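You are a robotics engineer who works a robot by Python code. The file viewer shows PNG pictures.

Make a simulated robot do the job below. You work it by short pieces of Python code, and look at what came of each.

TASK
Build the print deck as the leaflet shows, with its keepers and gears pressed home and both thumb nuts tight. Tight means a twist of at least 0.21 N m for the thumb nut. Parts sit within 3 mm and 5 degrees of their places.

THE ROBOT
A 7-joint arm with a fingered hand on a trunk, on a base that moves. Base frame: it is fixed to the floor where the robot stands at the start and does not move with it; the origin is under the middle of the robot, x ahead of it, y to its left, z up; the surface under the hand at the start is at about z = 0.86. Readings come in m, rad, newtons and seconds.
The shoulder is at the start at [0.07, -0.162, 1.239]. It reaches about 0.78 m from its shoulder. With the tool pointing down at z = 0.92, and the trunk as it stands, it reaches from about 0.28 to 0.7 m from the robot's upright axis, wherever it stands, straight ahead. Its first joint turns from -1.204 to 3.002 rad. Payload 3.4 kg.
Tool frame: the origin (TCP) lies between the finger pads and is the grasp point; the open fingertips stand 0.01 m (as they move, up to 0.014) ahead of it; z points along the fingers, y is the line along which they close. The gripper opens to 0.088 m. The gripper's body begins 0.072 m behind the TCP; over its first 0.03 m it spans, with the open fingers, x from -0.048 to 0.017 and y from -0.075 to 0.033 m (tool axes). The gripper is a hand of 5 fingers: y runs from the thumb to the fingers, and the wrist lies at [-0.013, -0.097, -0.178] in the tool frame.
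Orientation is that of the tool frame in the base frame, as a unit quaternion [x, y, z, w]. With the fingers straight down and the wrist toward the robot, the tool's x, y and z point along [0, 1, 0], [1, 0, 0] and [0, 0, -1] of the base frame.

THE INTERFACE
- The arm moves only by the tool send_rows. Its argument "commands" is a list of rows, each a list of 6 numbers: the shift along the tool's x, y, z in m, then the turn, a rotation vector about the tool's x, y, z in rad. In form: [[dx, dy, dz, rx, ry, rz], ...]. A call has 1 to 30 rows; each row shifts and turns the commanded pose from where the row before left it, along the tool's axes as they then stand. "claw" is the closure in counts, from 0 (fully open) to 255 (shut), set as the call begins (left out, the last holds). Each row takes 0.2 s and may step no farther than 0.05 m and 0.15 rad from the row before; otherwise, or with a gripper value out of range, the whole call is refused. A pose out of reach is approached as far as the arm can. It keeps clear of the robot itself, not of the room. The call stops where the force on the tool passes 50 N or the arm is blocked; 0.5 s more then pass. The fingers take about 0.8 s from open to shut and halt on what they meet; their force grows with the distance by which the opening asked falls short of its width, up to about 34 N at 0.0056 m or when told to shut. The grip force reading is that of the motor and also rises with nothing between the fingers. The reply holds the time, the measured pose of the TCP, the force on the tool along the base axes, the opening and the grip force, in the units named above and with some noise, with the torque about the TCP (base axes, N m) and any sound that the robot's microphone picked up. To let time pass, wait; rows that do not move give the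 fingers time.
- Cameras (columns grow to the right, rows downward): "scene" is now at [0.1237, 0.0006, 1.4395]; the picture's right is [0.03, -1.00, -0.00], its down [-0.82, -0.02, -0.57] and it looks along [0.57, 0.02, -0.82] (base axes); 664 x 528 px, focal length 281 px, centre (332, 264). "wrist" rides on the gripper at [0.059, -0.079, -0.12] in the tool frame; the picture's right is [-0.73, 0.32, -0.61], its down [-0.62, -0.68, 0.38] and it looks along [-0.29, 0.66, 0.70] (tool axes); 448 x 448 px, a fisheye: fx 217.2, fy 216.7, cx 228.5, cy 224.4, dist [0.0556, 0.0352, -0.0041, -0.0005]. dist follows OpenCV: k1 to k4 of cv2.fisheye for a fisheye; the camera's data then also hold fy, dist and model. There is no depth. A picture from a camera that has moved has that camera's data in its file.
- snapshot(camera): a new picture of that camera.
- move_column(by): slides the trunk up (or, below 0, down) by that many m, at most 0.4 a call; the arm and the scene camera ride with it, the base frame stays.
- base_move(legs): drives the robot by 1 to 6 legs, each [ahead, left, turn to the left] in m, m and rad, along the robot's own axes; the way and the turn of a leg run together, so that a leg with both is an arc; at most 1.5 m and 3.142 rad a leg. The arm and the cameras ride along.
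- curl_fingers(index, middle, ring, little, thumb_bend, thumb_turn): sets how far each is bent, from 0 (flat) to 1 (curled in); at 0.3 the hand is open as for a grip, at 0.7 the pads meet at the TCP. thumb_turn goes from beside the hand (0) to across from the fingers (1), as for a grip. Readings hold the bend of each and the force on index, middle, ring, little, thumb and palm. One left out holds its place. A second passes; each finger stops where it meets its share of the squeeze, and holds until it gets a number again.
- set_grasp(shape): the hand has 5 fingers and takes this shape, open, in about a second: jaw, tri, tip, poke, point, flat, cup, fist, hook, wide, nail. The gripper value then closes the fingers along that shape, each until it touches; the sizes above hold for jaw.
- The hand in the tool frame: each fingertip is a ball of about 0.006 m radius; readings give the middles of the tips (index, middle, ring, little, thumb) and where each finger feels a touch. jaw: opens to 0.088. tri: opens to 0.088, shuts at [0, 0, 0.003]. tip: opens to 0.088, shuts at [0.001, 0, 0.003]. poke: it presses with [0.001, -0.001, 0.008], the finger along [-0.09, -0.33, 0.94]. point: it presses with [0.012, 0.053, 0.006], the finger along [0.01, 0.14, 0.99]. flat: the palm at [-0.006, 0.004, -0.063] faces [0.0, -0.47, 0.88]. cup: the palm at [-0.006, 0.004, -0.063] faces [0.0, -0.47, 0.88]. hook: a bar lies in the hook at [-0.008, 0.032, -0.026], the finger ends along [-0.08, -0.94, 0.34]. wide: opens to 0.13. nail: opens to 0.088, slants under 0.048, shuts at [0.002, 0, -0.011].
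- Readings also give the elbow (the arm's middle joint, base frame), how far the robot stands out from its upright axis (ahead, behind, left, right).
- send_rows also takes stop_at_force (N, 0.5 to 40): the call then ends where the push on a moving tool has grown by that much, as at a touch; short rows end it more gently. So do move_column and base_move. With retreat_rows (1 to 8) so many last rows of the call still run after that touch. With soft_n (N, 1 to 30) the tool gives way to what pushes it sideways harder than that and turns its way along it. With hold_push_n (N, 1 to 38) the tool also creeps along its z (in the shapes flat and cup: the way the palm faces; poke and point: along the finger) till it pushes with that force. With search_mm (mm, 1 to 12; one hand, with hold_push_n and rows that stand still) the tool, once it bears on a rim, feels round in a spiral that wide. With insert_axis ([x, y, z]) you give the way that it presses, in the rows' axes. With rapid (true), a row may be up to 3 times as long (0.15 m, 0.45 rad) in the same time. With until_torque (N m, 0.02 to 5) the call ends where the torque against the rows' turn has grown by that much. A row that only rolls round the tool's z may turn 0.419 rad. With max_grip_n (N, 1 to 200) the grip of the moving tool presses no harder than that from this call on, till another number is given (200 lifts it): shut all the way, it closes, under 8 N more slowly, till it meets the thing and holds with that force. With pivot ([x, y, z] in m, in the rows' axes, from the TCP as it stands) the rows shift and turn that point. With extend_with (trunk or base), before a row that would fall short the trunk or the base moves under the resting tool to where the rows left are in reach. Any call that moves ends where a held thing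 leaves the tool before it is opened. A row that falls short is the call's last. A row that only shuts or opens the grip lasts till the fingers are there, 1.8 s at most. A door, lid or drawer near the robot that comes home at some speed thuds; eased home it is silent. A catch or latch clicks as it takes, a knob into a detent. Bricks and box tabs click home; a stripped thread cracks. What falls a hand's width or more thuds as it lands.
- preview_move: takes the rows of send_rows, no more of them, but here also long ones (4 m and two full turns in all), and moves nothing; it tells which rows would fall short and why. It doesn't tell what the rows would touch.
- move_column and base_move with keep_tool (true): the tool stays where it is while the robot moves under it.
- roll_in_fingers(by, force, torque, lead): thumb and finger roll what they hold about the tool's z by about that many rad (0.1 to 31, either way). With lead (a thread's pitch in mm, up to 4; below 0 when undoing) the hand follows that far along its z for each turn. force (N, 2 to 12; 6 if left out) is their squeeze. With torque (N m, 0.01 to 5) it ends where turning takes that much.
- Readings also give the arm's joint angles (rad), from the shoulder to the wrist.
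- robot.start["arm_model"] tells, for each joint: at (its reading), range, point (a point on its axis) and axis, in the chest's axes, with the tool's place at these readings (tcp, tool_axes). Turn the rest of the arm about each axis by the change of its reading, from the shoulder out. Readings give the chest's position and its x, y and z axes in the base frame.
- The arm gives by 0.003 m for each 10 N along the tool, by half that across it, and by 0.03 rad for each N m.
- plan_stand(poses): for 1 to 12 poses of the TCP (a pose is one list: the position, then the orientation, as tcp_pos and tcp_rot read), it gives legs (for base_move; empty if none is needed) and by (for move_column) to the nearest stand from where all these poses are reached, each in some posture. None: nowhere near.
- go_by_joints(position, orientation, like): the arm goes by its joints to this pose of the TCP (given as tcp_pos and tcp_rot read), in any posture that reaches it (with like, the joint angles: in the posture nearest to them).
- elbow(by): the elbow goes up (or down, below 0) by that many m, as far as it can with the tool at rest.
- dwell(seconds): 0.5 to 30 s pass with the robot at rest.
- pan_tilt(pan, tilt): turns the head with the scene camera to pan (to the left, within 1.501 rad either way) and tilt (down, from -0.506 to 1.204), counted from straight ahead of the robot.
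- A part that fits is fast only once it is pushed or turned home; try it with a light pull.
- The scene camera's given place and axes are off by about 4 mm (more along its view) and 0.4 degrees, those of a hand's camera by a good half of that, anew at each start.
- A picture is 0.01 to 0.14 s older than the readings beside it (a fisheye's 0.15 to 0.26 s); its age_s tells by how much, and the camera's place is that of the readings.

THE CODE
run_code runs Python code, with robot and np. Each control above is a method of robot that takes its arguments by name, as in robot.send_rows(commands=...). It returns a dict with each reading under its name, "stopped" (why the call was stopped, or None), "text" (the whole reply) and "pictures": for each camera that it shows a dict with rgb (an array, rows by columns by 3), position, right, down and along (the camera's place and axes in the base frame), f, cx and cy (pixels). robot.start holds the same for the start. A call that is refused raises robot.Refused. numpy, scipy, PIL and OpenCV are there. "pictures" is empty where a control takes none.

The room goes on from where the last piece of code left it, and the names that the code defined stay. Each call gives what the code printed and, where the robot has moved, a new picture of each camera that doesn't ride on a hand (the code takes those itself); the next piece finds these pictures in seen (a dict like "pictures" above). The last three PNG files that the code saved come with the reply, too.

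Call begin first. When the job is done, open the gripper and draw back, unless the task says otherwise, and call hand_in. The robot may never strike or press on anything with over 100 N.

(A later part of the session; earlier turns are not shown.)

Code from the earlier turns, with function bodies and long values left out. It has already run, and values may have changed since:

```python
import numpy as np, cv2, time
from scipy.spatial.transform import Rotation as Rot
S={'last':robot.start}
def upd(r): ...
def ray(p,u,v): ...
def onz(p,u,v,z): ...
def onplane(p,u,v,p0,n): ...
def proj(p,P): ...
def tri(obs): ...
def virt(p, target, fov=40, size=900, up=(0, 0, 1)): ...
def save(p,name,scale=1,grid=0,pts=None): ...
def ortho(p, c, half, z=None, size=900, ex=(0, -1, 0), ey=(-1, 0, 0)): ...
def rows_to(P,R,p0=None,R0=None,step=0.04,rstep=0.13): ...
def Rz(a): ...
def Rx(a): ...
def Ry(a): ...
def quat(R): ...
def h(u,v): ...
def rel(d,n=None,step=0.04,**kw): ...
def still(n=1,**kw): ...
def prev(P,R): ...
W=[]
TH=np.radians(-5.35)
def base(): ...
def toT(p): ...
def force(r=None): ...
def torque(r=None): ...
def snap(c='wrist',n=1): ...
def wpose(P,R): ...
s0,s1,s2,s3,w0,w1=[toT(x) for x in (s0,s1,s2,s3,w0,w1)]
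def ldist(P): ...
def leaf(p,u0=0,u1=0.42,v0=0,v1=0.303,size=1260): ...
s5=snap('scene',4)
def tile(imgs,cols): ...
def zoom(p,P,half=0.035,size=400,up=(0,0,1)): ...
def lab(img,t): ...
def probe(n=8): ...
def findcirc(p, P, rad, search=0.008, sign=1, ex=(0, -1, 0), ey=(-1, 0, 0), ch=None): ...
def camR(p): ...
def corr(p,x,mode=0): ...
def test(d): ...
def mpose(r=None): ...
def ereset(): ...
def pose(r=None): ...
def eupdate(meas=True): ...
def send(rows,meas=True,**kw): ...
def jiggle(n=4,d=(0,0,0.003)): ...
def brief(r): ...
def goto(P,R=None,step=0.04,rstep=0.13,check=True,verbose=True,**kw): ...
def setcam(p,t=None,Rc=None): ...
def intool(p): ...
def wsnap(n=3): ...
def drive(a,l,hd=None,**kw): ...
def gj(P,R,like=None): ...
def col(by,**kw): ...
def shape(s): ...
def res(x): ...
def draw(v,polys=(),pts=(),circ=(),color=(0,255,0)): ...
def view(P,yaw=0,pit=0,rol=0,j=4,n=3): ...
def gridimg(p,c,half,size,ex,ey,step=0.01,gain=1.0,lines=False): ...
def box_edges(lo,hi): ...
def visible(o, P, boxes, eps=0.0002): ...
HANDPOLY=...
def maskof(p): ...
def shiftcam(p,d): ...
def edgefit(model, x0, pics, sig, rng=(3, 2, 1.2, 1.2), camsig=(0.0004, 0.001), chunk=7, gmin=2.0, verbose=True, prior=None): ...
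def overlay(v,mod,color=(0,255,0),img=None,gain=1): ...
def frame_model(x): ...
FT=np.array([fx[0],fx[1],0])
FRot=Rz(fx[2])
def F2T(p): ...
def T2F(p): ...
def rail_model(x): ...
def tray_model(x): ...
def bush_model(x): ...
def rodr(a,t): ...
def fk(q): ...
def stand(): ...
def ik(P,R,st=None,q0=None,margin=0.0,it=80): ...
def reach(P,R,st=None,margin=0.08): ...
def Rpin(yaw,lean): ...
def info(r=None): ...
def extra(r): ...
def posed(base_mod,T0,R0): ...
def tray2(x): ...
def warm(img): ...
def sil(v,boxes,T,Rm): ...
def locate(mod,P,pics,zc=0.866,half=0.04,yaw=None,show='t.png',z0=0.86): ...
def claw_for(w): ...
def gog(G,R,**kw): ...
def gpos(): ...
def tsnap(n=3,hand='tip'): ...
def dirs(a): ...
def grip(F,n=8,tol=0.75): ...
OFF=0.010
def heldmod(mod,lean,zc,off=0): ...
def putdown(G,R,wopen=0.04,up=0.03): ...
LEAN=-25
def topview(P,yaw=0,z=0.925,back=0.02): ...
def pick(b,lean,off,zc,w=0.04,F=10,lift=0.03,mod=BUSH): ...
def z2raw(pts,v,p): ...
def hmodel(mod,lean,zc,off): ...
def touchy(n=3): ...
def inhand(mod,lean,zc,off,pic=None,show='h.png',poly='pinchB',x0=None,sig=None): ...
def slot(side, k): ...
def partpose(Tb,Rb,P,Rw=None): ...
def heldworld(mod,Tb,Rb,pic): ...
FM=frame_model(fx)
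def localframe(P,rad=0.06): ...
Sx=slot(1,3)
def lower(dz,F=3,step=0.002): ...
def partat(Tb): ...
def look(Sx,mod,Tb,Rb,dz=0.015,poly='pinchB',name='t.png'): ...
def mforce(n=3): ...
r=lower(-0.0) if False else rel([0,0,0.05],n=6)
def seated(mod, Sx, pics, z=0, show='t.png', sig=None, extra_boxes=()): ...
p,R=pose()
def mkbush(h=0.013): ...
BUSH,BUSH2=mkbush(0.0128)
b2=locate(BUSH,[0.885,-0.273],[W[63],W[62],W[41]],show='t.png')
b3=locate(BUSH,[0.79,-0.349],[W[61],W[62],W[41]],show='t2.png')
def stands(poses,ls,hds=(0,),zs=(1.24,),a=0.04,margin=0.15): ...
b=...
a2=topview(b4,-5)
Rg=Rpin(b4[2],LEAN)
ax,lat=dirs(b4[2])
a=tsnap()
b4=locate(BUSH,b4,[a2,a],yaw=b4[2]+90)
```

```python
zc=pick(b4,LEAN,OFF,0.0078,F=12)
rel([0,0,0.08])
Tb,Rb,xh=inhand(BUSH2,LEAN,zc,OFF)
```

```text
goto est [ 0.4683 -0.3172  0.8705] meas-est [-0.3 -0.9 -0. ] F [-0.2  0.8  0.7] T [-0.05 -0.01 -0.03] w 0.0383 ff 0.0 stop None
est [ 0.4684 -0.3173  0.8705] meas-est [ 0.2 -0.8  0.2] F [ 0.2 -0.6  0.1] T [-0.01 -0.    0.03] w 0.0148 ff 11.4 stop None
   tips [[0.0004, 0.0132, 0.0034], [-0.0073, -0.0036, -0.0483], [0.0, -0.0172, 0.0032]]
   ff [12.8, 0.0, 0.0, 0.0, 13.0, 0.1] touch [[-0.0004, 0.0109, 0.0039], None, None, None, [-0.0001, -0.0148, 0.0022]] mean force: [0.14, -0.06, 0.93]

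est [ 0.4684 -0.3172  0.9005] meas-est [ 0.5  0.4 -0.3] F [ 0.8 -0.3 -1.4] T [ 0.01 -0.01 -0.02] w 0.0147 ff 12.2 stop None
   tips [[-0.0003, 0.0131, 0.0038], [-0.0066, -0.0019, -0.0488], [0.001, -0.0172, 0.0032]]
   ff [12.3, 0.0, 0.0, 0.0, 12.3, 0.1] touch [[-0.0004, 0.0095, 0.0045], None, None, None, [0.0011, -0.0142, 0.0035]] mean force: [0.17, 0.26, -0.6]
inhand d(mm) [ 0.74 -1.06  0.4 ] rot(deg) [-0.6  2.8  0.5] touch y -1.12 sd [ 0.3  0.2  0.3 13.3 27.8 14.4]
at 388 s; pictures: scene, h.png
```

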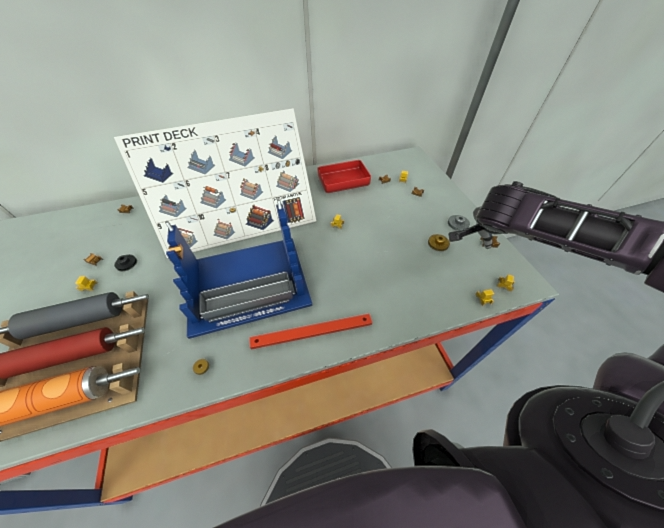

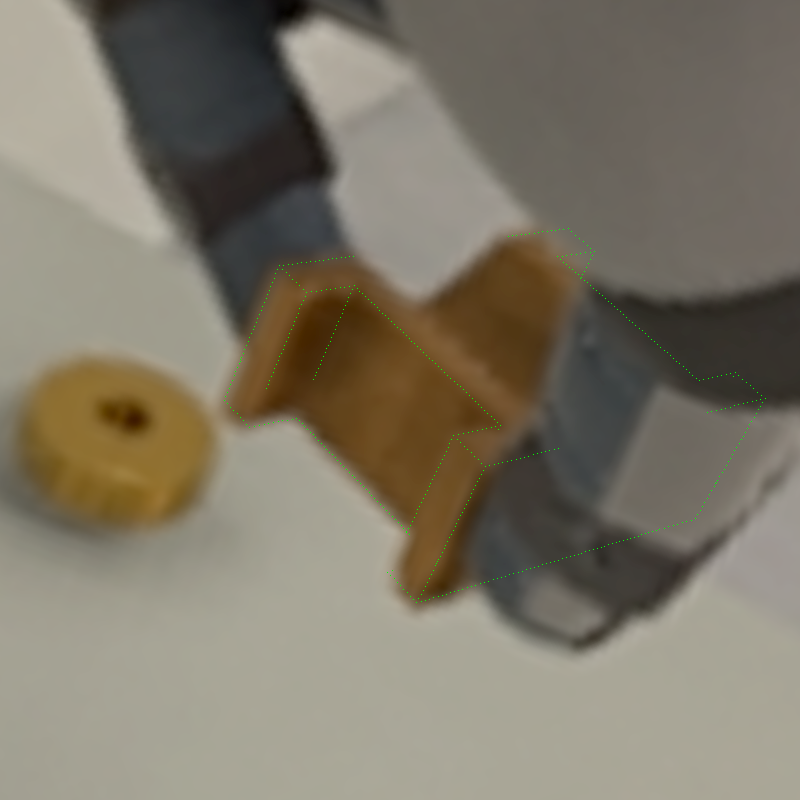

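```python
def hover(side,k,mod,lean,zc,off,h=0.038,poly='pinchB',xh=None,z=0,fitsig=None):
    Sx=slot(side,k)
    def TR(xh):
        x=xh.copy(); x[3]=0; x[5]*=0.5
        return hmodel(mod,lean,zc,off)(x)[2:]
    Tb,Rb=TR(xh)
    P,R=partpose(Tb,Rb,Sx+[0,0,h])
    p,_=pose()
    if p[2]<P[2]+0.02 and np.linalg.norm(p[:2]-P[:2])>0.01: goto([p[0],p[1],P[2]+0.03],verbose=False)
    goto(P+[0,0,0.03],R,verbose=False); goto(P,R,verbose=False); jiggle(4)
    a=tsnap(4); a['hand']=[HANDPOLY[poly]]
    Tb,Rb,xh=inhand(mod,lean,zc,off,pic=a,poly=poly,x0=xh,show=None,sig=fitsig); Tb,Rb=TR(xh)
    a['hand']=[HANDPOLY[poly],cv2.convexHull(proj(a,np.concatenate([np.array(e) for e in mod[0]])@(a['tcp'][1]@Rb).T+a['tcp'][0]+a['tcp'][1]@Tb).astype(np.float32))[:,0]]
    xf,_,sd=edgefit(localframe(Sx+[0,0,0.015],0.06),np.zeros(3),[a],[0.0006]*3,rng=(2,1.2,1.2),camsig=None,verbose=False)
    print('frame shift',(xf*1000).round(2),(sd*1000).round(2))
    v=zoom(a,Sx+[0,0,0.03],0.045,900)
    img=overlay(v,(FM[0],FM[1],FT+xf,FRot),gain=1.6); img=overlay(v,heldworld(mod,Tb,Rb,a),(255,0,0),img); save(img,'t.png')
    Sx=Sx+xf
    P,R=partpose(Tb,Rb,Sx+[0,0,h]); print('correction',((P-pose()[0])*1000).round(2)); goto(P,R,verbose=False)
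    return Sx,Tb,Rb,xh
def seat(Sx,Tb,depth=0.0,F=3):
    d=(partat(Tb)-Sx)[2]-depth
    r=lower(d+0.001,F); print(info(r),extra(r)[:60]); e=partat(Tb)-Sx; print('part - seat',(e*1000).round(1)); return e
goto([0.5,-0.2,1.08],Rpin(20,LEAN)); goto([0.52,0.0,1.08],Rpin(80,LEAN))
Sx,Tb,Rb,xh=hover(-1,3,BUSH2,LEAN,zc,OFF,xh=xh)
e=seat(Sx,Tb); a=look(Sx,BUSH2,Tb,Rb,name='t2.png')
```

```text
goto est [ 0.4999 -0.1998  1.0801] meas-est [-0.4  1.   0.6] F [ 0.3  0.6 -1.2] T [-0.    0.01  0.03] w 0.0147 ff 12.3 stop None
goto est [0.5202 0.     1.08  ] meas-est [ 1.   0.1 -0.2] F [ 0.6  0.2 -1.5] T [ 0.02  0.04 -0.01] w 0.0147 ff 11.8 stop None
inhand d(mm) [-0.31 -1.73  0.69] rot(deg) [-0.3  3.2  0.1] touch y -2.02 sd [ 0.3  0.2  0.3 13.4 20.3 14.9]
frame shift [ 0.37 -0.18  0.52] [0.34 0.25 0.41]
correction [1.18 0.32 0.76]
est [0.6212 0.1088 0.9914] meas-est [-0.6 -0.8  0. ] F [-0.2 -1.2  0.7] T [-0.05  0.03  0.01] w 0.0144 ff 11.5 stop stopped in row 20: the force on the tool changed by as much as was asked; the commanded pose now lies on the row's line, as far along as the tool got
   tips [[-0.0008, 0.0134, 0.0045], [-0.0066, -0.0019, -0.0488], [-0.0002, -0.0174, 0.0028]]
   ff [12.4, 0.1, 0.0, 0.0, 12.5, 0.0] touch [[-0.0003, 0.0094, 0.0039], None, None, None, [-0.0001, -0.0128, 0.0021]] stopped in row 20: the force on the tool changed by as much 
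part - seat [0.1 0.1 2.9]
at 403 s; pictures: scene, t.png, t2.png
```

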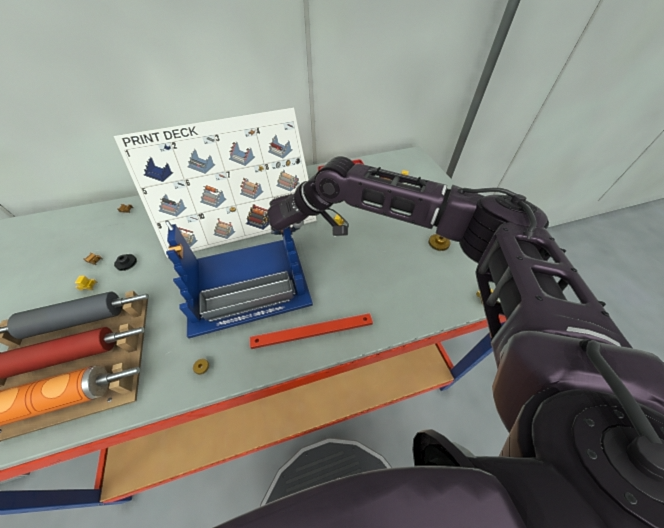

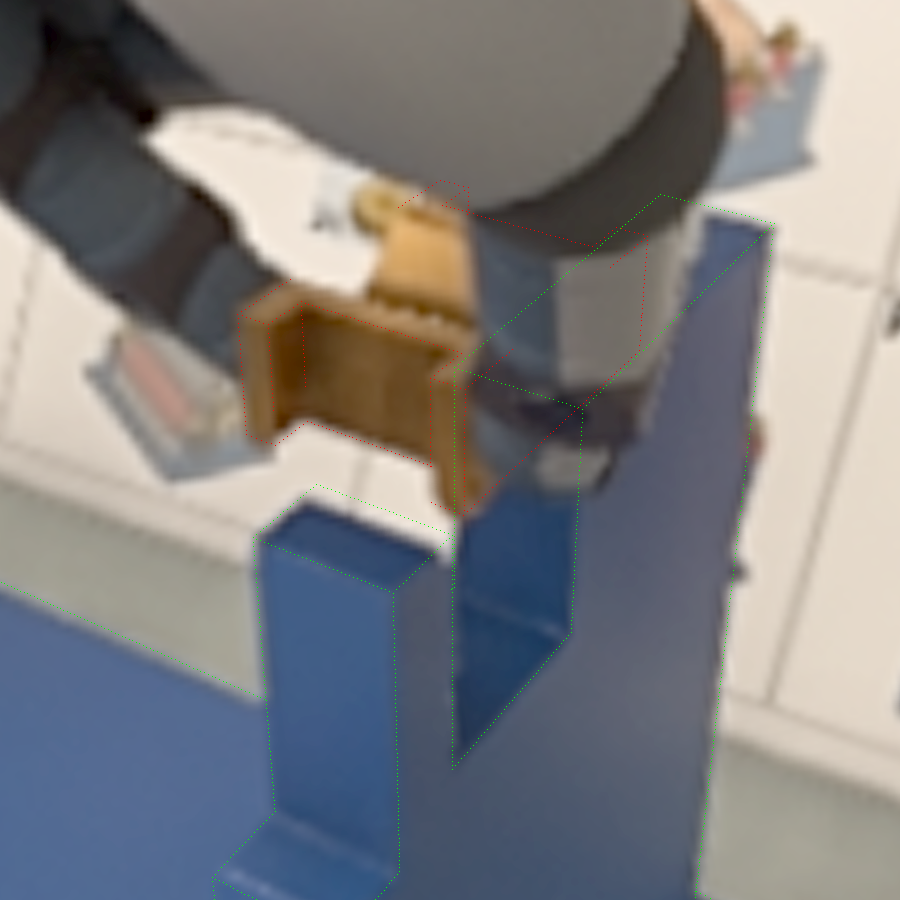

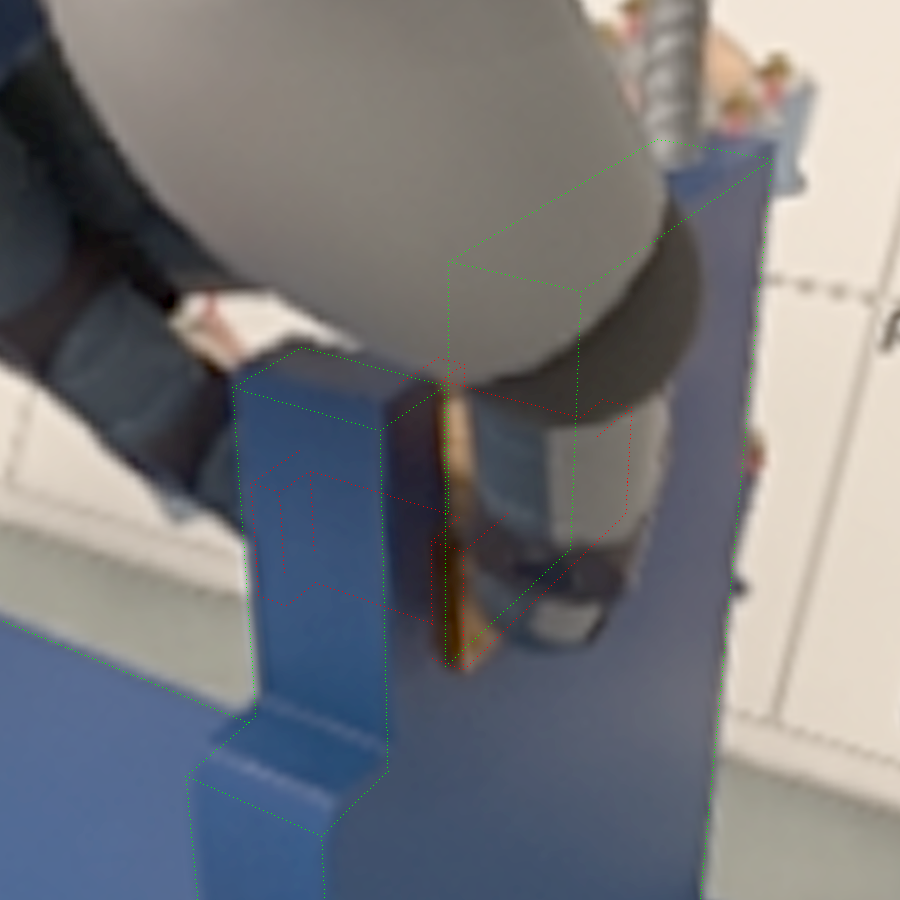

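```python
def release_check(Sx,mod,w=0.038,z=0,up=0.05,**kw):
    r=still(3,claw=claw_for(w)); print(info(r),extra(r))
    r=rel([0,0,up],n=6); jiggle(2); a=tsnap(4)
    p,R=pose(); goto(p+[0.0,-0.06,0.0],Rpin(90,-15),verbose=False); jiggle(2); b=tsnap(4)
    return seated(mod,Sx,[a,b],z=z,**kw)
x=release_check(slot(-1,3),BUSH2)
```

```text
est [0.6214 0.1088 0.9913] meas-est [ 0.7  0.1 -0.4] F [ 0.4  0.8 -0.3] T [-0.02  0.02 -0.02] w 0.0374 ff 0.0 stop None
   tips [[0.0002, 0.0246, 0.0035], [-0.0067, -0.0036, -0.0404], [0.0003, -0.0256, 0.0033]]
   ff [0.0, 0.0, 0.0, 0.0, 0.0, 0.0] touch None mean force: [-0.09, -0.2, -0.11]
 frame shift [ 0.  -0.2  0.2]
 frame shift [-0.5  0.2 -0.1]
seated d(mm) [-0.2  0.4 -0.9] rot [-1.6  2.8  0.7]
at 410 s; pictures: scene, t.png
```

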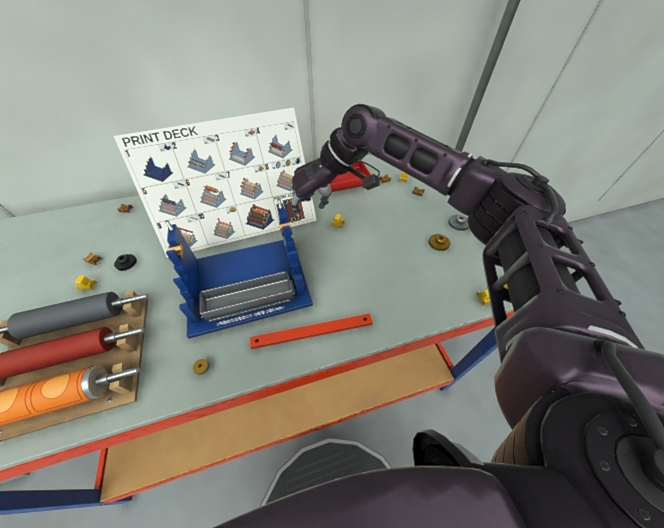

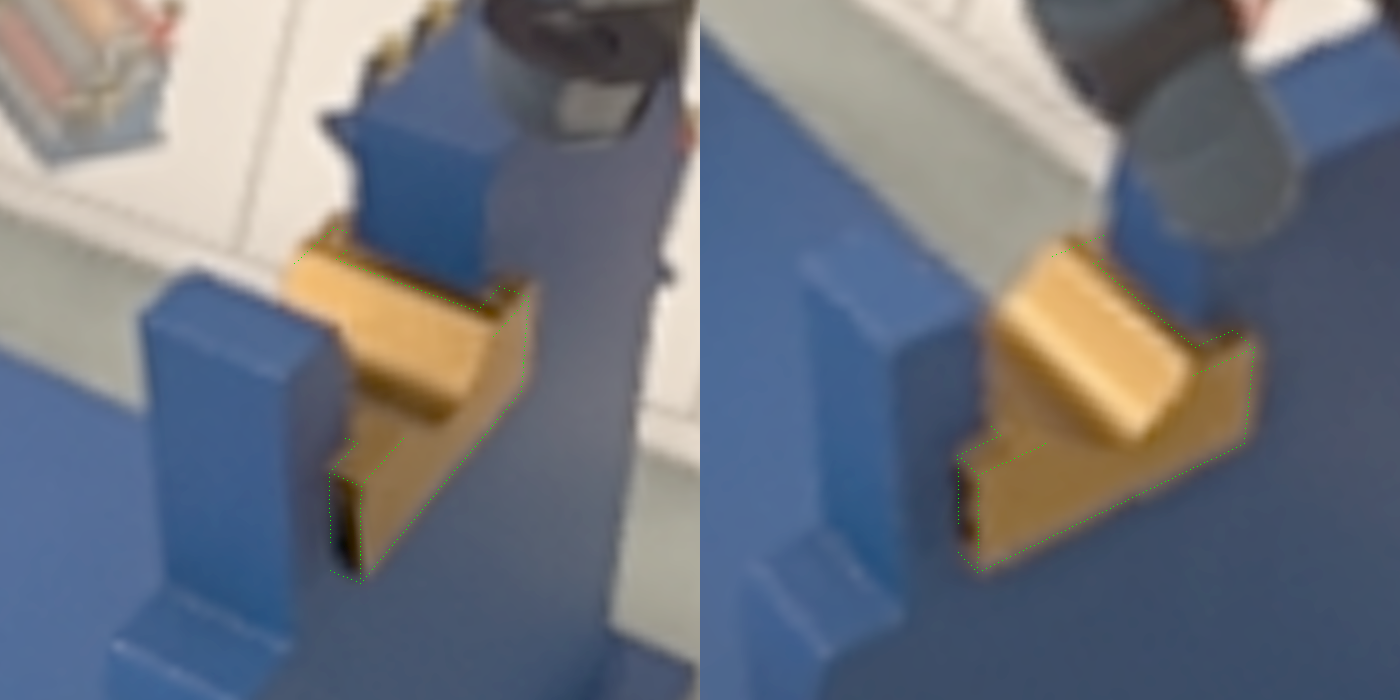

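```python
save(tile([gridimg(W[44],[0.36,-0.35,0.86],(0.15,0.06),900,(0,-1,0),(-1,0,0),step=0.02,lines=True),gridimg(W[71],[0.36,0.4,0.86],(0.15,0.06),900,(0,-1,0),(-1,0,0),step=0.02,lines=True),gridimg(W[72],[0.36,0.25,0.86],(0.15,0.06),900,(0,-1,0),(-1,0,0),step=0.02,lines=True)],1),'t.png')
print('shelf corner L',tri([(s3,*h(404,848)),(s1,*h(262,733))]),'R',tri([(s3,*h(1104,852)),(s1,*h(911,824))]))
print('table corner L',tri([(s3,*h(130,730)),(s2,72,267)]), 'back L',tri([(s3,*h(362,335)),(s1,*h(240,254))]))
print('cab',tri([(s3,*h(116,292)),(s5,*h(147,251))]))
```

```text
shelf corner L (array([0.3494, 0.9087, 0.2063]), [array([-0.2,  0.3]), array([ 0.2, -0.2])]) R (array([ 0.3441, -0.4523,  0.1941]), [array([0. , 0.8]), array([ 0.2, -0.8])])
table corner L (array([0.3582, 0.9632, 0.8519]), [array([-0.4,  0.5]), array([ 0.3, -0.2])]) back L (array([1.0744, 0.9558, 0.8598]), [array([0.2, 0.4]), array([-0.2, -0.4])])
cab (array([1.0547, 1.3233, 0.9539]), [array([0.2, 0.5]), array([-0.1, -0.3])])
at 410 s; pictures: t.png
```

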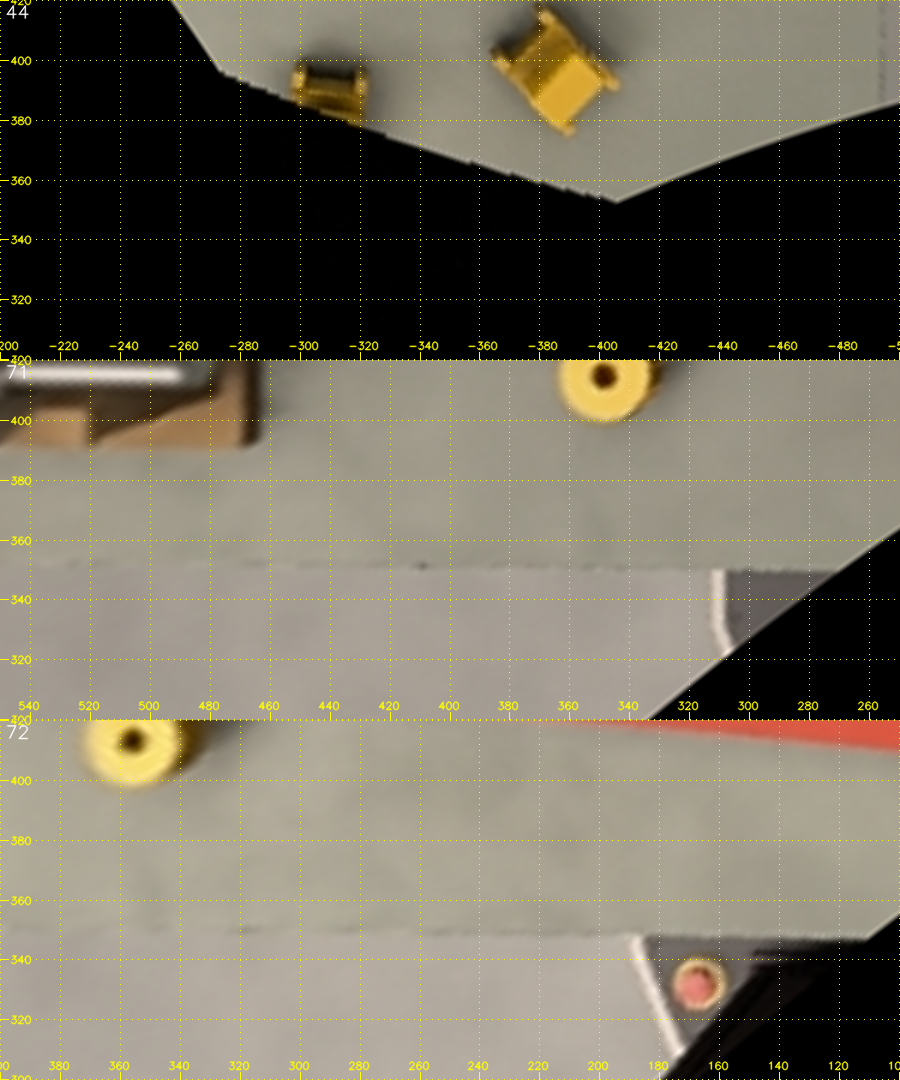

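```python
def station(a,l,hd=0,z=None,R=None,trav=(0.45,-0.2,1.12)):
    st=stand(); Rb=Rz(st[2]); p,R0=pose()
    if R is None: R=R0
    if p[2]<1.09: goto([p[0],p[1],max(1.09,p[2])],verbose=False)
    T=np.array([st[0],st[1],0])+Rb@np.array(trav)
    goto(T,R,verbose=False)
    if z is not None and z>stand()[3]+0.02: col(z-stand()[3],keep_tool=True)
    if abs(hd-st[2])>1 and stand()[0]>0.042:
        drive(0.03,stand()[1],base()[2])
    drive(a,l,TH+np.radians(hd))
    if z is not None and z<stand()[3]-0.02: col(z-stand()[3],keep_tool=True)
    print('stand',stand(),'q',S['last']['joint angles'])
station(0.035,-0.2,0,R=Rpin(20,-10))
drive(0.035,-0.2,TH+np.radians(55))
upd(robot.pan_tilt(pan=-0.9,tilt=0.7))
print(stand(),pose()[0],S['last']['joint angles'],S['last']['elbow'])
```

```text
drive None a,l,hd 0.0406 -0.1983 -5.39 est [ 0.487  -0.3999  1.1197] meas-est [0. 0. 0.] F [-0.5 -0.2  0.9] T [0.01 0.02 0.05] w 0.0374 ff 0.0 stop None
stand [ 0.0384 -0.2007 -0.0358  1.2341] q [1.672, 1.166, -1.433, 2.278, 1.185, -1.36, 0.737]
drive None a,l,hd 0.0336 -0.1993 48.59 est [0.4607 0.0464 1.1184] meas-est [0. 0. 0.] F [ 0.2 -0.4  0.4] T [ 0.01 -0.04  0.  ] w 0.0374 ff 0.0 stop None
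[ 0.0344 -0.1996 53.9368  1.2332] [0.4607 0.0464 1.1184] [1.674, 1.164, -1.433, 2.278, 1.185, -1.361, 0.738] [0.4817, -0.3276, 1.2522]
at 422 s; pictures: scene
```

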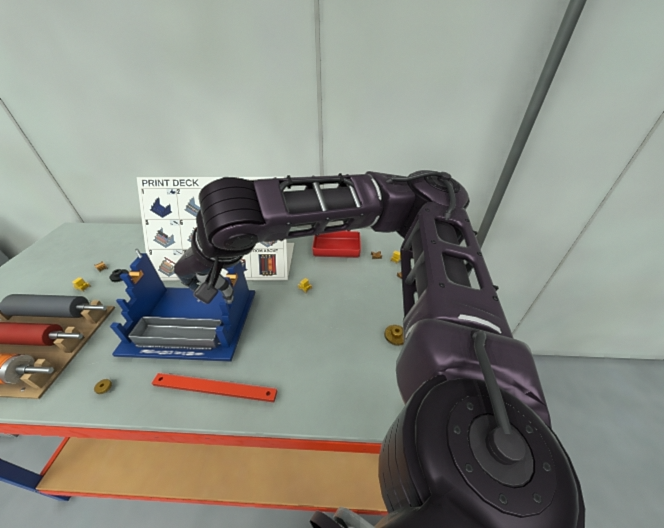

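```python
goto([0.62,-0.15,1.08],Rpin(30,0)); goto([0.72,-0.27,1.03],Rpin(10,0))
drive(0.052,-0.18,base()[2])
col(-0.13,keep_tool=True); print(S['last']['elbow'],S['last']['joint angles'])
a2=topview(b3,5,z=0.94,back=0.02); print(S['last']['elbow'])
Rg=Rpin(b2[2],LEAN); ax,lat=dirs(b2[2])
print(prev(np.array([b2[0],b2[1],0.87]),Rg)[:300])
gog(np.array([b2[0]-0.01,b2[1],0.92])-0.02*lat,Rg); jiggle(2); a=tsnap(); print(S['last']['elbow'],S['last']['joint angles'])
b2=locate(BUSH,b2,[a2,a],yaw=b2[2]+90); b3=locate(BUSH,b3,[a2],yaw=b3[2]+90,show=None); save(a2,'w.png',2); far_r=[a2,a]
```

```text
goto est [ 0.6201 -0.1493  1.0803] meas-est [0.1 0.8 0.4] F [ 0.5 -0.1 -0.1] T [ 0.02 -0.01  0.01] w 0.0374 ff 0.1 stop None
goto est [ 0.7203 -0.27    1.03  ] meas-est [ 0.5 -0.   0.1] F [ 0.6 -0.4  0.4] T [-0.01 -0.02  0.01] w 0.0374 ff 0.1 stop None
drive None a,l,hd 0.0538 -0.1768 48.64 est [ 0.7378 -0.2505  1.0298] meas-est [0. 0. 0.] F [0.2 0.1 0.3] T [-0.    0.01  0.  ] w 0.0374 ff 0.1 stop None
col est [ 0.738  -0.2504  1.0321] meas-est [0. 0. 0.] F [-0.4 -0.7 -0.7] T [ 0.01  0.   -0.01] w 0.0374 ff 0.1 stop None [0.0357, -0.1849, 1.1085]
[0.4044, -0.4698, 1.1196] [1.522, 1.784, -1.175, 1.618, 1.239, -1.374, 0.576]
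[0.4646, -0.4008, 1.1077]
every row is in reach
fingertips at the last pose, as now bent (base frame): [[0.879, -0.358, 0.866], [0.851, -0.346, 0.909], [0.849, -0.356, 0.922], [0.847, -0.362, 0.93], [0.828, -0.358, 0.867]]
goto est [ 0.876  -0.2935  0.9226] meas-est [ 0.2  0.2 -0.6] F [ 0.2  0.3 -0.2] T [-0.    0.02  0.  ] w 0.0374 ff 0.1 stop None
[0.4871, -0.3632, 1.096] [1.419, 1.349, -1.421, 0.806, 0.941, -1.044, 0.309]
locate [ 0.8838 -0.275  96.6735] -> [ 0.8839 -0.2766 96.2164] axis 6.2 sd [0.0003 0.0003 0.7888]
locate [ 0.7922 -0.3502 43.3395] -> [ 0.7909 -0.3508 43.5142] axis -46.5 sd [0.0001 0.0001 0.4341]
at 436 s; pictures: scene, t.png, w.png
```

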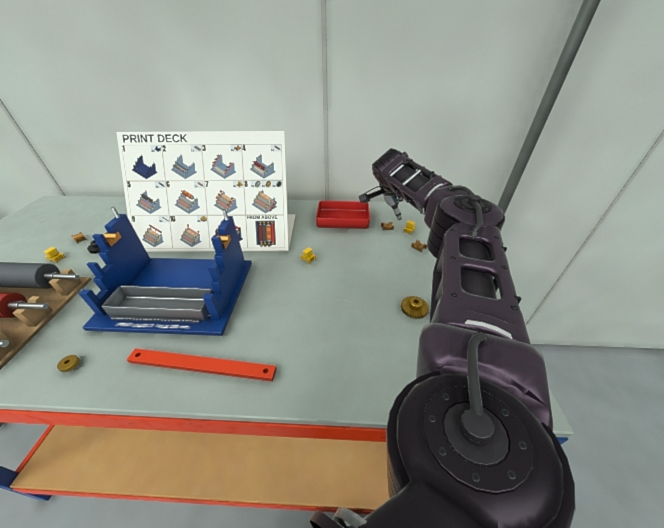

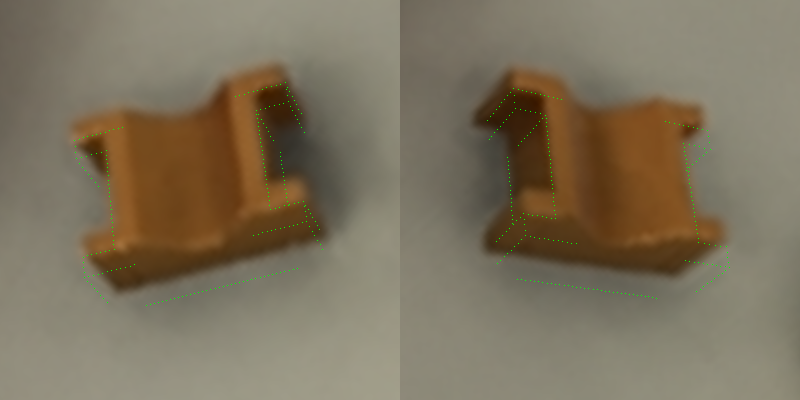

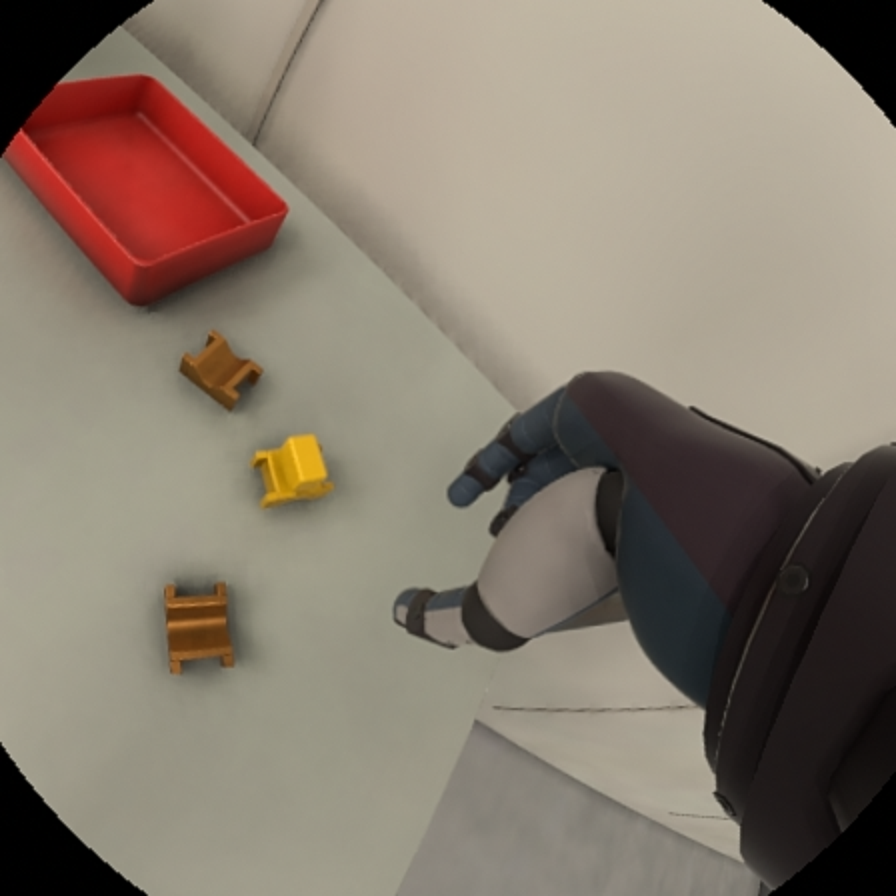

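```python
b2=locate(BUSH,b2,[a,a2])
print(tri([(a2,*h(140,262)),(W[63],*h(2*(648-448),2*(588-448)))]))
save(tile([gridimg(c,[0.92,-0.24,0.895],0.07,560,(0,-1,0),(-1,0,0),lines=True) for c in (a,a2)],2),'t2.png')
```

```text
locate [ 0.8886 -0.2765 98.3056] -> [ 0.8876 -0.2762 97.2381] axis 7.2 sd [0.0003 0.0003 0.4274]
(array([ 0.881 , -0.217 ,  0.8941]), [array([ 0.2, -1.9]), array([-0.1,  1.1])])
at 436 s; pictures: t.png, t2.png
```

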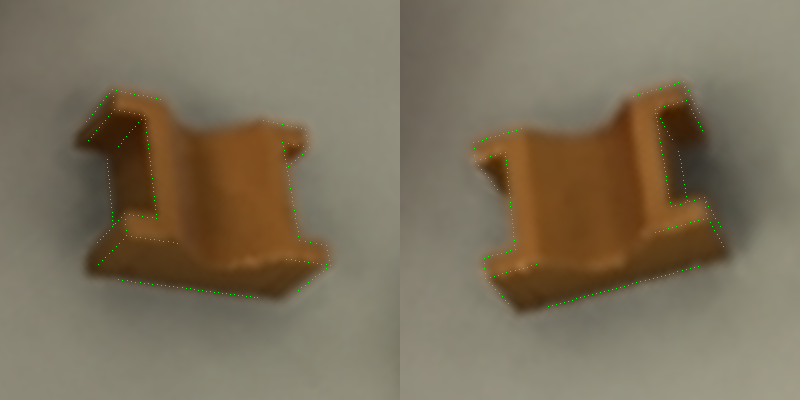

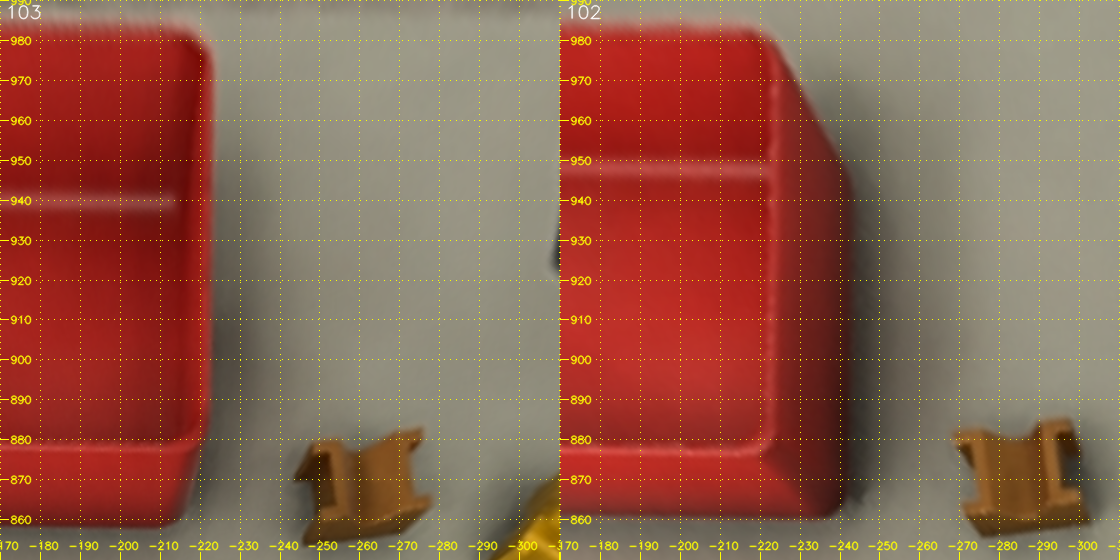

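```python
def pick(b,lean,off,zc,w=0.04,F=12,lift=0.03,h0=0.035):
    ax,lat=dirs(b[2]); Rg=Rpin(b[2],lean); G=np.array([b[0],b[1],0.86+zc])+off*lat+0.0012*ax
    still(1,claw=claw_for(w))
    gog(G+[0,0,h0],Rg,verbose=False); jiggle(2); gog(G+[0,0,h0],Rg,verbose=False)
    r=lower(h0,2.2,step=0.004)
    if r['stopped']:
        print('STOP on descent',info(r),gpos()-G)
        if gpos()[2]-G[2]>0.002: raise RuntimeError('early contact')
        rel([0,0,0.0005])
    zg=gpos()[2]
    r=grip(F); print(info(r),extra(r))
    r=rel([0,0,lift],n=max(3,int(lift/0.006))); print(extra(r)); r=still(2); print(info(r),extra(r))
    if r['gripper_width']<0.006: raise RuntimeError('nothing held')
    return zg-0.86
zc=pick(b2,LEAN,OFF,0.0078)
rel([-0.02,0,0.06])
Tb,Rb,xh=inhand(BUSH2,LEAN,zc,OFF)
```

```text
est [ 0.8873 -0.2651  0.8706] meas-est [-0.4 -1.3  0.4] F [ 0.7 -0.7  1.5] T [-0.02 -0.07 -0.04] w 0.0192 ff 11.6 stop None
   tips [[0.001, 0.0138, 0.003], [-0.0067, -0.0031, -0.0428], [-0.0003, -0.0174, 0.0019]]
   ff [12.6, 0.0, 0.0, 0.0, 10.7, 0.1] touch [[0.0014, 0.0117, 0.0036], None, None, None, [-0.0002, -0.0128, 0.0022]] mean force: [-0.04, -0.11, 0.49]

est [ 0.8874 -0.2652  0.9005] meas-est [ 0.3 -0.7 -0.2] F [ 0.1 -0.8 -1.6] T [ 0.02 -0.01  0.  ] w 0.0174 ff 12.3 stop None
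   tips [[0.001, 0.0143, 0.0023], [-0.007, -0.0017, -0.0486], [0.0, -0.0167, 0.0033]]
   ff [11.2, 0.1, 0.0, 0.1, 11.1, 0.0] touch [[-0.0006, 0.0105, 0.0034], None, None, None, [-0.0002, -0.0129, 0.0037]] mean force: [0.14, 0.21, -0.78]
inhand d(mm) [-0.03 -0.56  0.63] rot(deg) [ 0.1  2.6 -0. ] touch y -0.8 sd [ 0.3  0.2  0.3 13.3 23.8 15.3]
at 446 s; pictures: scene, h.png
```

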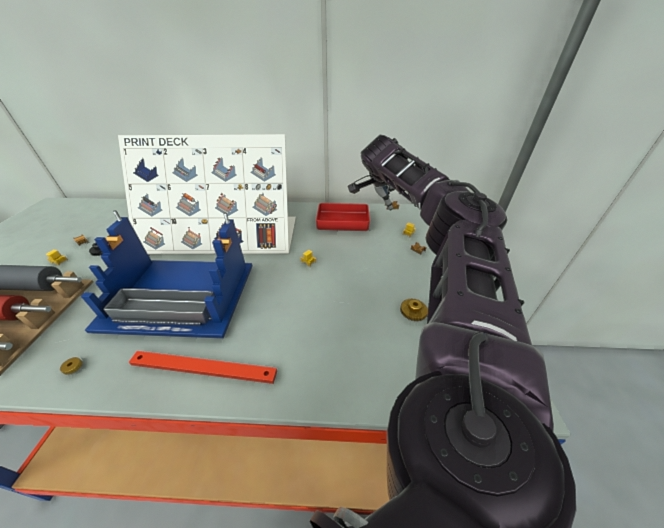

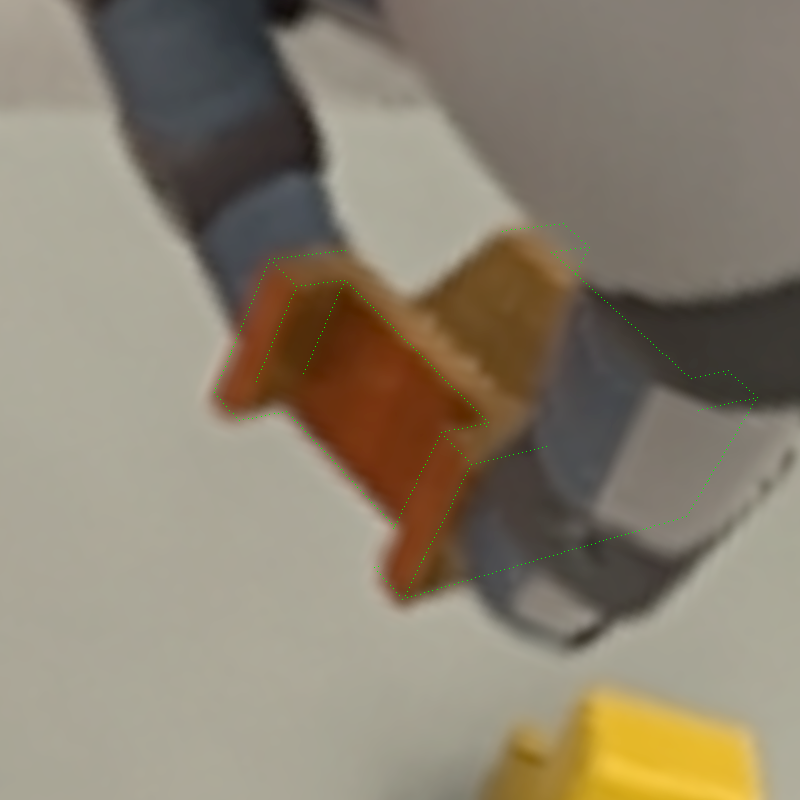

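```python
goto([0.72,-0.22,1.02],Rpin(30,LEAN)); goto([0.60,0.0,1.05],Rpin(85,LEAN)); print(S['last']['elbow'],S['last']['joint angles'])
goto([0.575,0.107,1.05],Rpin(89,LEAN))
Sx,Tb,Rb,xh=hover(-1,2,BUSH2,LEAN,zc,OFF,xh=xh)
e=seat(Sx,Tb); a=look(Sx,BUSH2,Tb,Rb,name='t2.png')
```

```text
goto est [ 0.72 -0.22  1.02] meas-est [-0.1  0.1  0.2] F [ 0.4  0.1 -1. ] T [ 0.02  0.05 -0.02] w 0.0176 ff 12.2 stop None
goto est [ 0.5998 -0.0003  1.05  ] meas-est [-1.1 -1.3  0.3] F [-0.2 -1.  -1.3] T [0.01 0.01 0.02] w 0.0176 ff 11.5 stop None
[0.4769, -0.3788, 1.1128] [1.464, 1.398, -1.037, 2.056, 1.316, -1.34, -0.04]
goto est [0.5747 0.1069 1.0501] meas-est [-1.7 -0.6  0.4] F [ 0.2 -0.1 -1.2] T [0.01 0.02 0.  ] w 0.018 ff 12.3 stop None
inhand d(mm) [ 0.48 -0.75  1.22] rot(deg) [-0.7  5.4  0.7] touch y -1.13 sd [ 0.3  0.2  0.3 13.7 27.8 14.2]
frame shift [-0.13 -0.35 -0.11] [0.31 0.25 0.37]
correction [-0.46 -0.12 -0.98]
est [0.5737 0.1081 0.9539] meas-est [ 0.  -0.2  0. ] F [ 0.1  0.4 -0.2] T [ 0.04  0.01 -0.03] w 0.0177 ff 11.7 stop stopped in row 20: the force on the tool changed by as much as was asked; the commanded pose now lies on the row's line, as far along as the tool got
   tips [[0.001, 0.0143, 0.0023], [-0.007, -0.0017, -0.0486], [-0.0006, -0.0157, 0.0018]]
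   ff [12.2, 0.0, 0.1, 0.1, 11.4, 0.0] touch [[-0.0001, 0.0121, 0.0038], None, None, None, [-0.0006, -0.012, 0.0017]] stopped in row 20: the force on the tool changed by as much 
part - seat [-0.   0.1  2.2]
at 461 s; pictures: scene, t.png, t2.png
```

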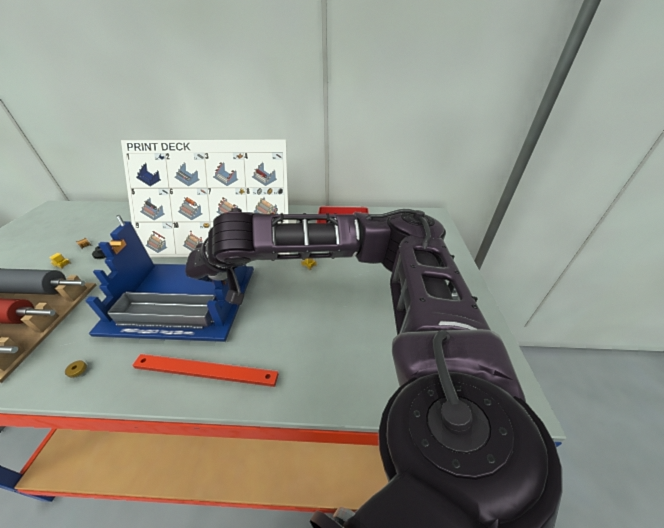

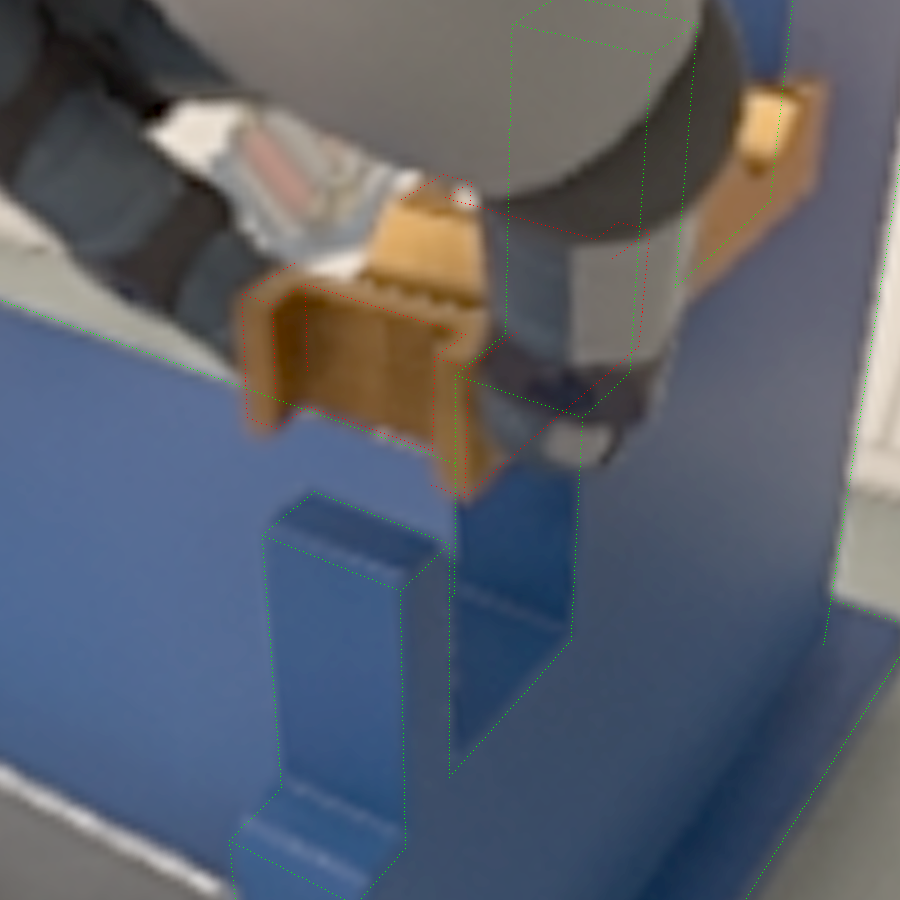

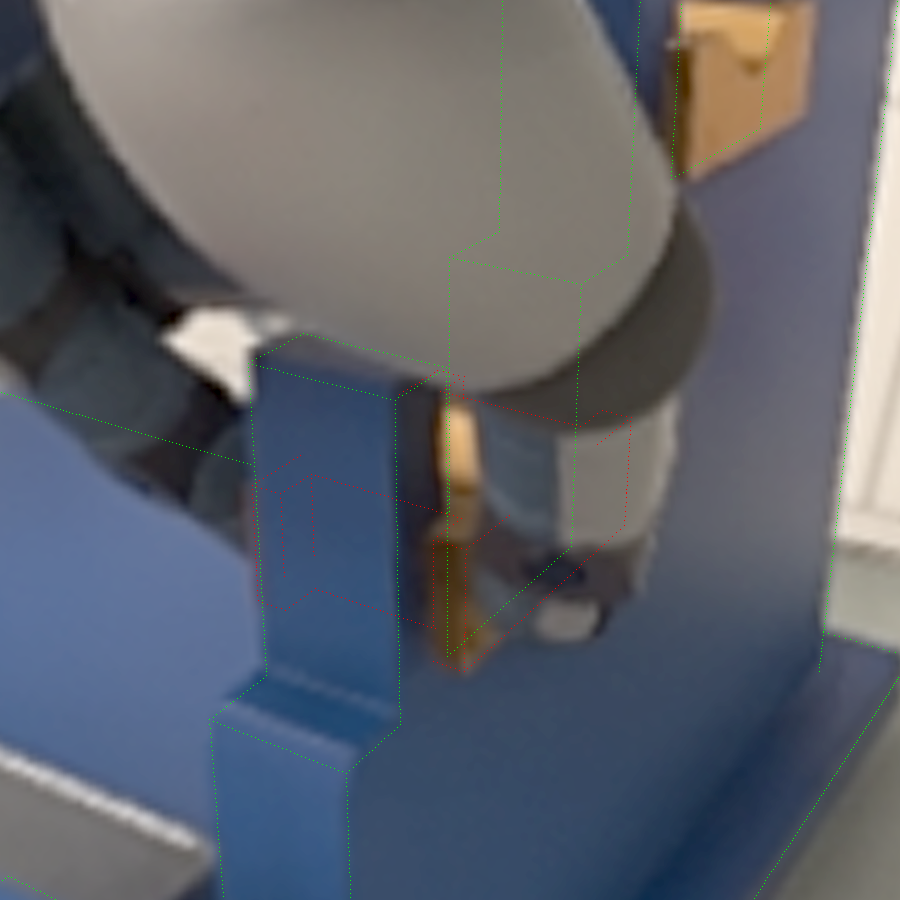

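```python
x=release_check(slot(-1,2),BUSH2)
goto([0.62,-0.1,1.03],Rpin(60,-10))
a3=topview(b3,30,z=0.93,back=0.02)
b3=locate(BUSH,b3,[a3,far_r[0]],show='t2.png')
```

```text
est [0.5737 0.1081 0.9539] meas-est [-0.1 -0.5  0.1] F [ 0.  -0.3 -0.4] T [-0.02 -0.01  0.02] w 0.0379 ff 0.1 stop None
   tips [[0.0006, 0.0251, 0.0044], [-0.0068, -0.0032, -0.0393], [-0.0003, -0.0253, 0.0026]]
   ff [0.0, 0.4, 0.1, 0.1, 0.0, 0.0] touch [None, [-0.0053, 0.0029, -0.0201], None, None, None] mean force: [0.17, 0.29, 0.2]
 frame shift [-0.6  0.4 -0.5]
 frame shift [-0.4  0.3 -0.4]
seated d(mm) [ 0.2 -0.2 -0.3] rot [-1.4 -0.5  0. ]
goto est [ 0.6202 -0.1003  1.0303] meas-est [ 1.3 -1.7  1.9] F [ 1.  -0.  -0.1] T [-0.02  0.01 -0.02] w 0.0379 ff 0.0 stop None
Traceback (most recent call last):
  File "code64", line 4, in <module>
    a3=topview(b3,30,z=0.93,back=0.02)
  File "code47", line 4, in topview
    goto(T,R,verbose=False); jiggle(2); return tsnap()
    ~~~~^^^^^^^^^^^^^^^^^^^
RuntimeError: NOT IN REACH: would fall short: row 10 (row 10: the arm is stretched; short by 0.034 m and 0.052 rad; no clear posture reaches the last pose from here; it does with the base 0.0 m ahead and -0.1 to the left; it does with the tool turned by [-0.175, -0.489, 0.0] rad about the base axes; with extend_with the robot looks for a place from which the rows are in reach)
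at 469 s; pictures: scene, t.png
```

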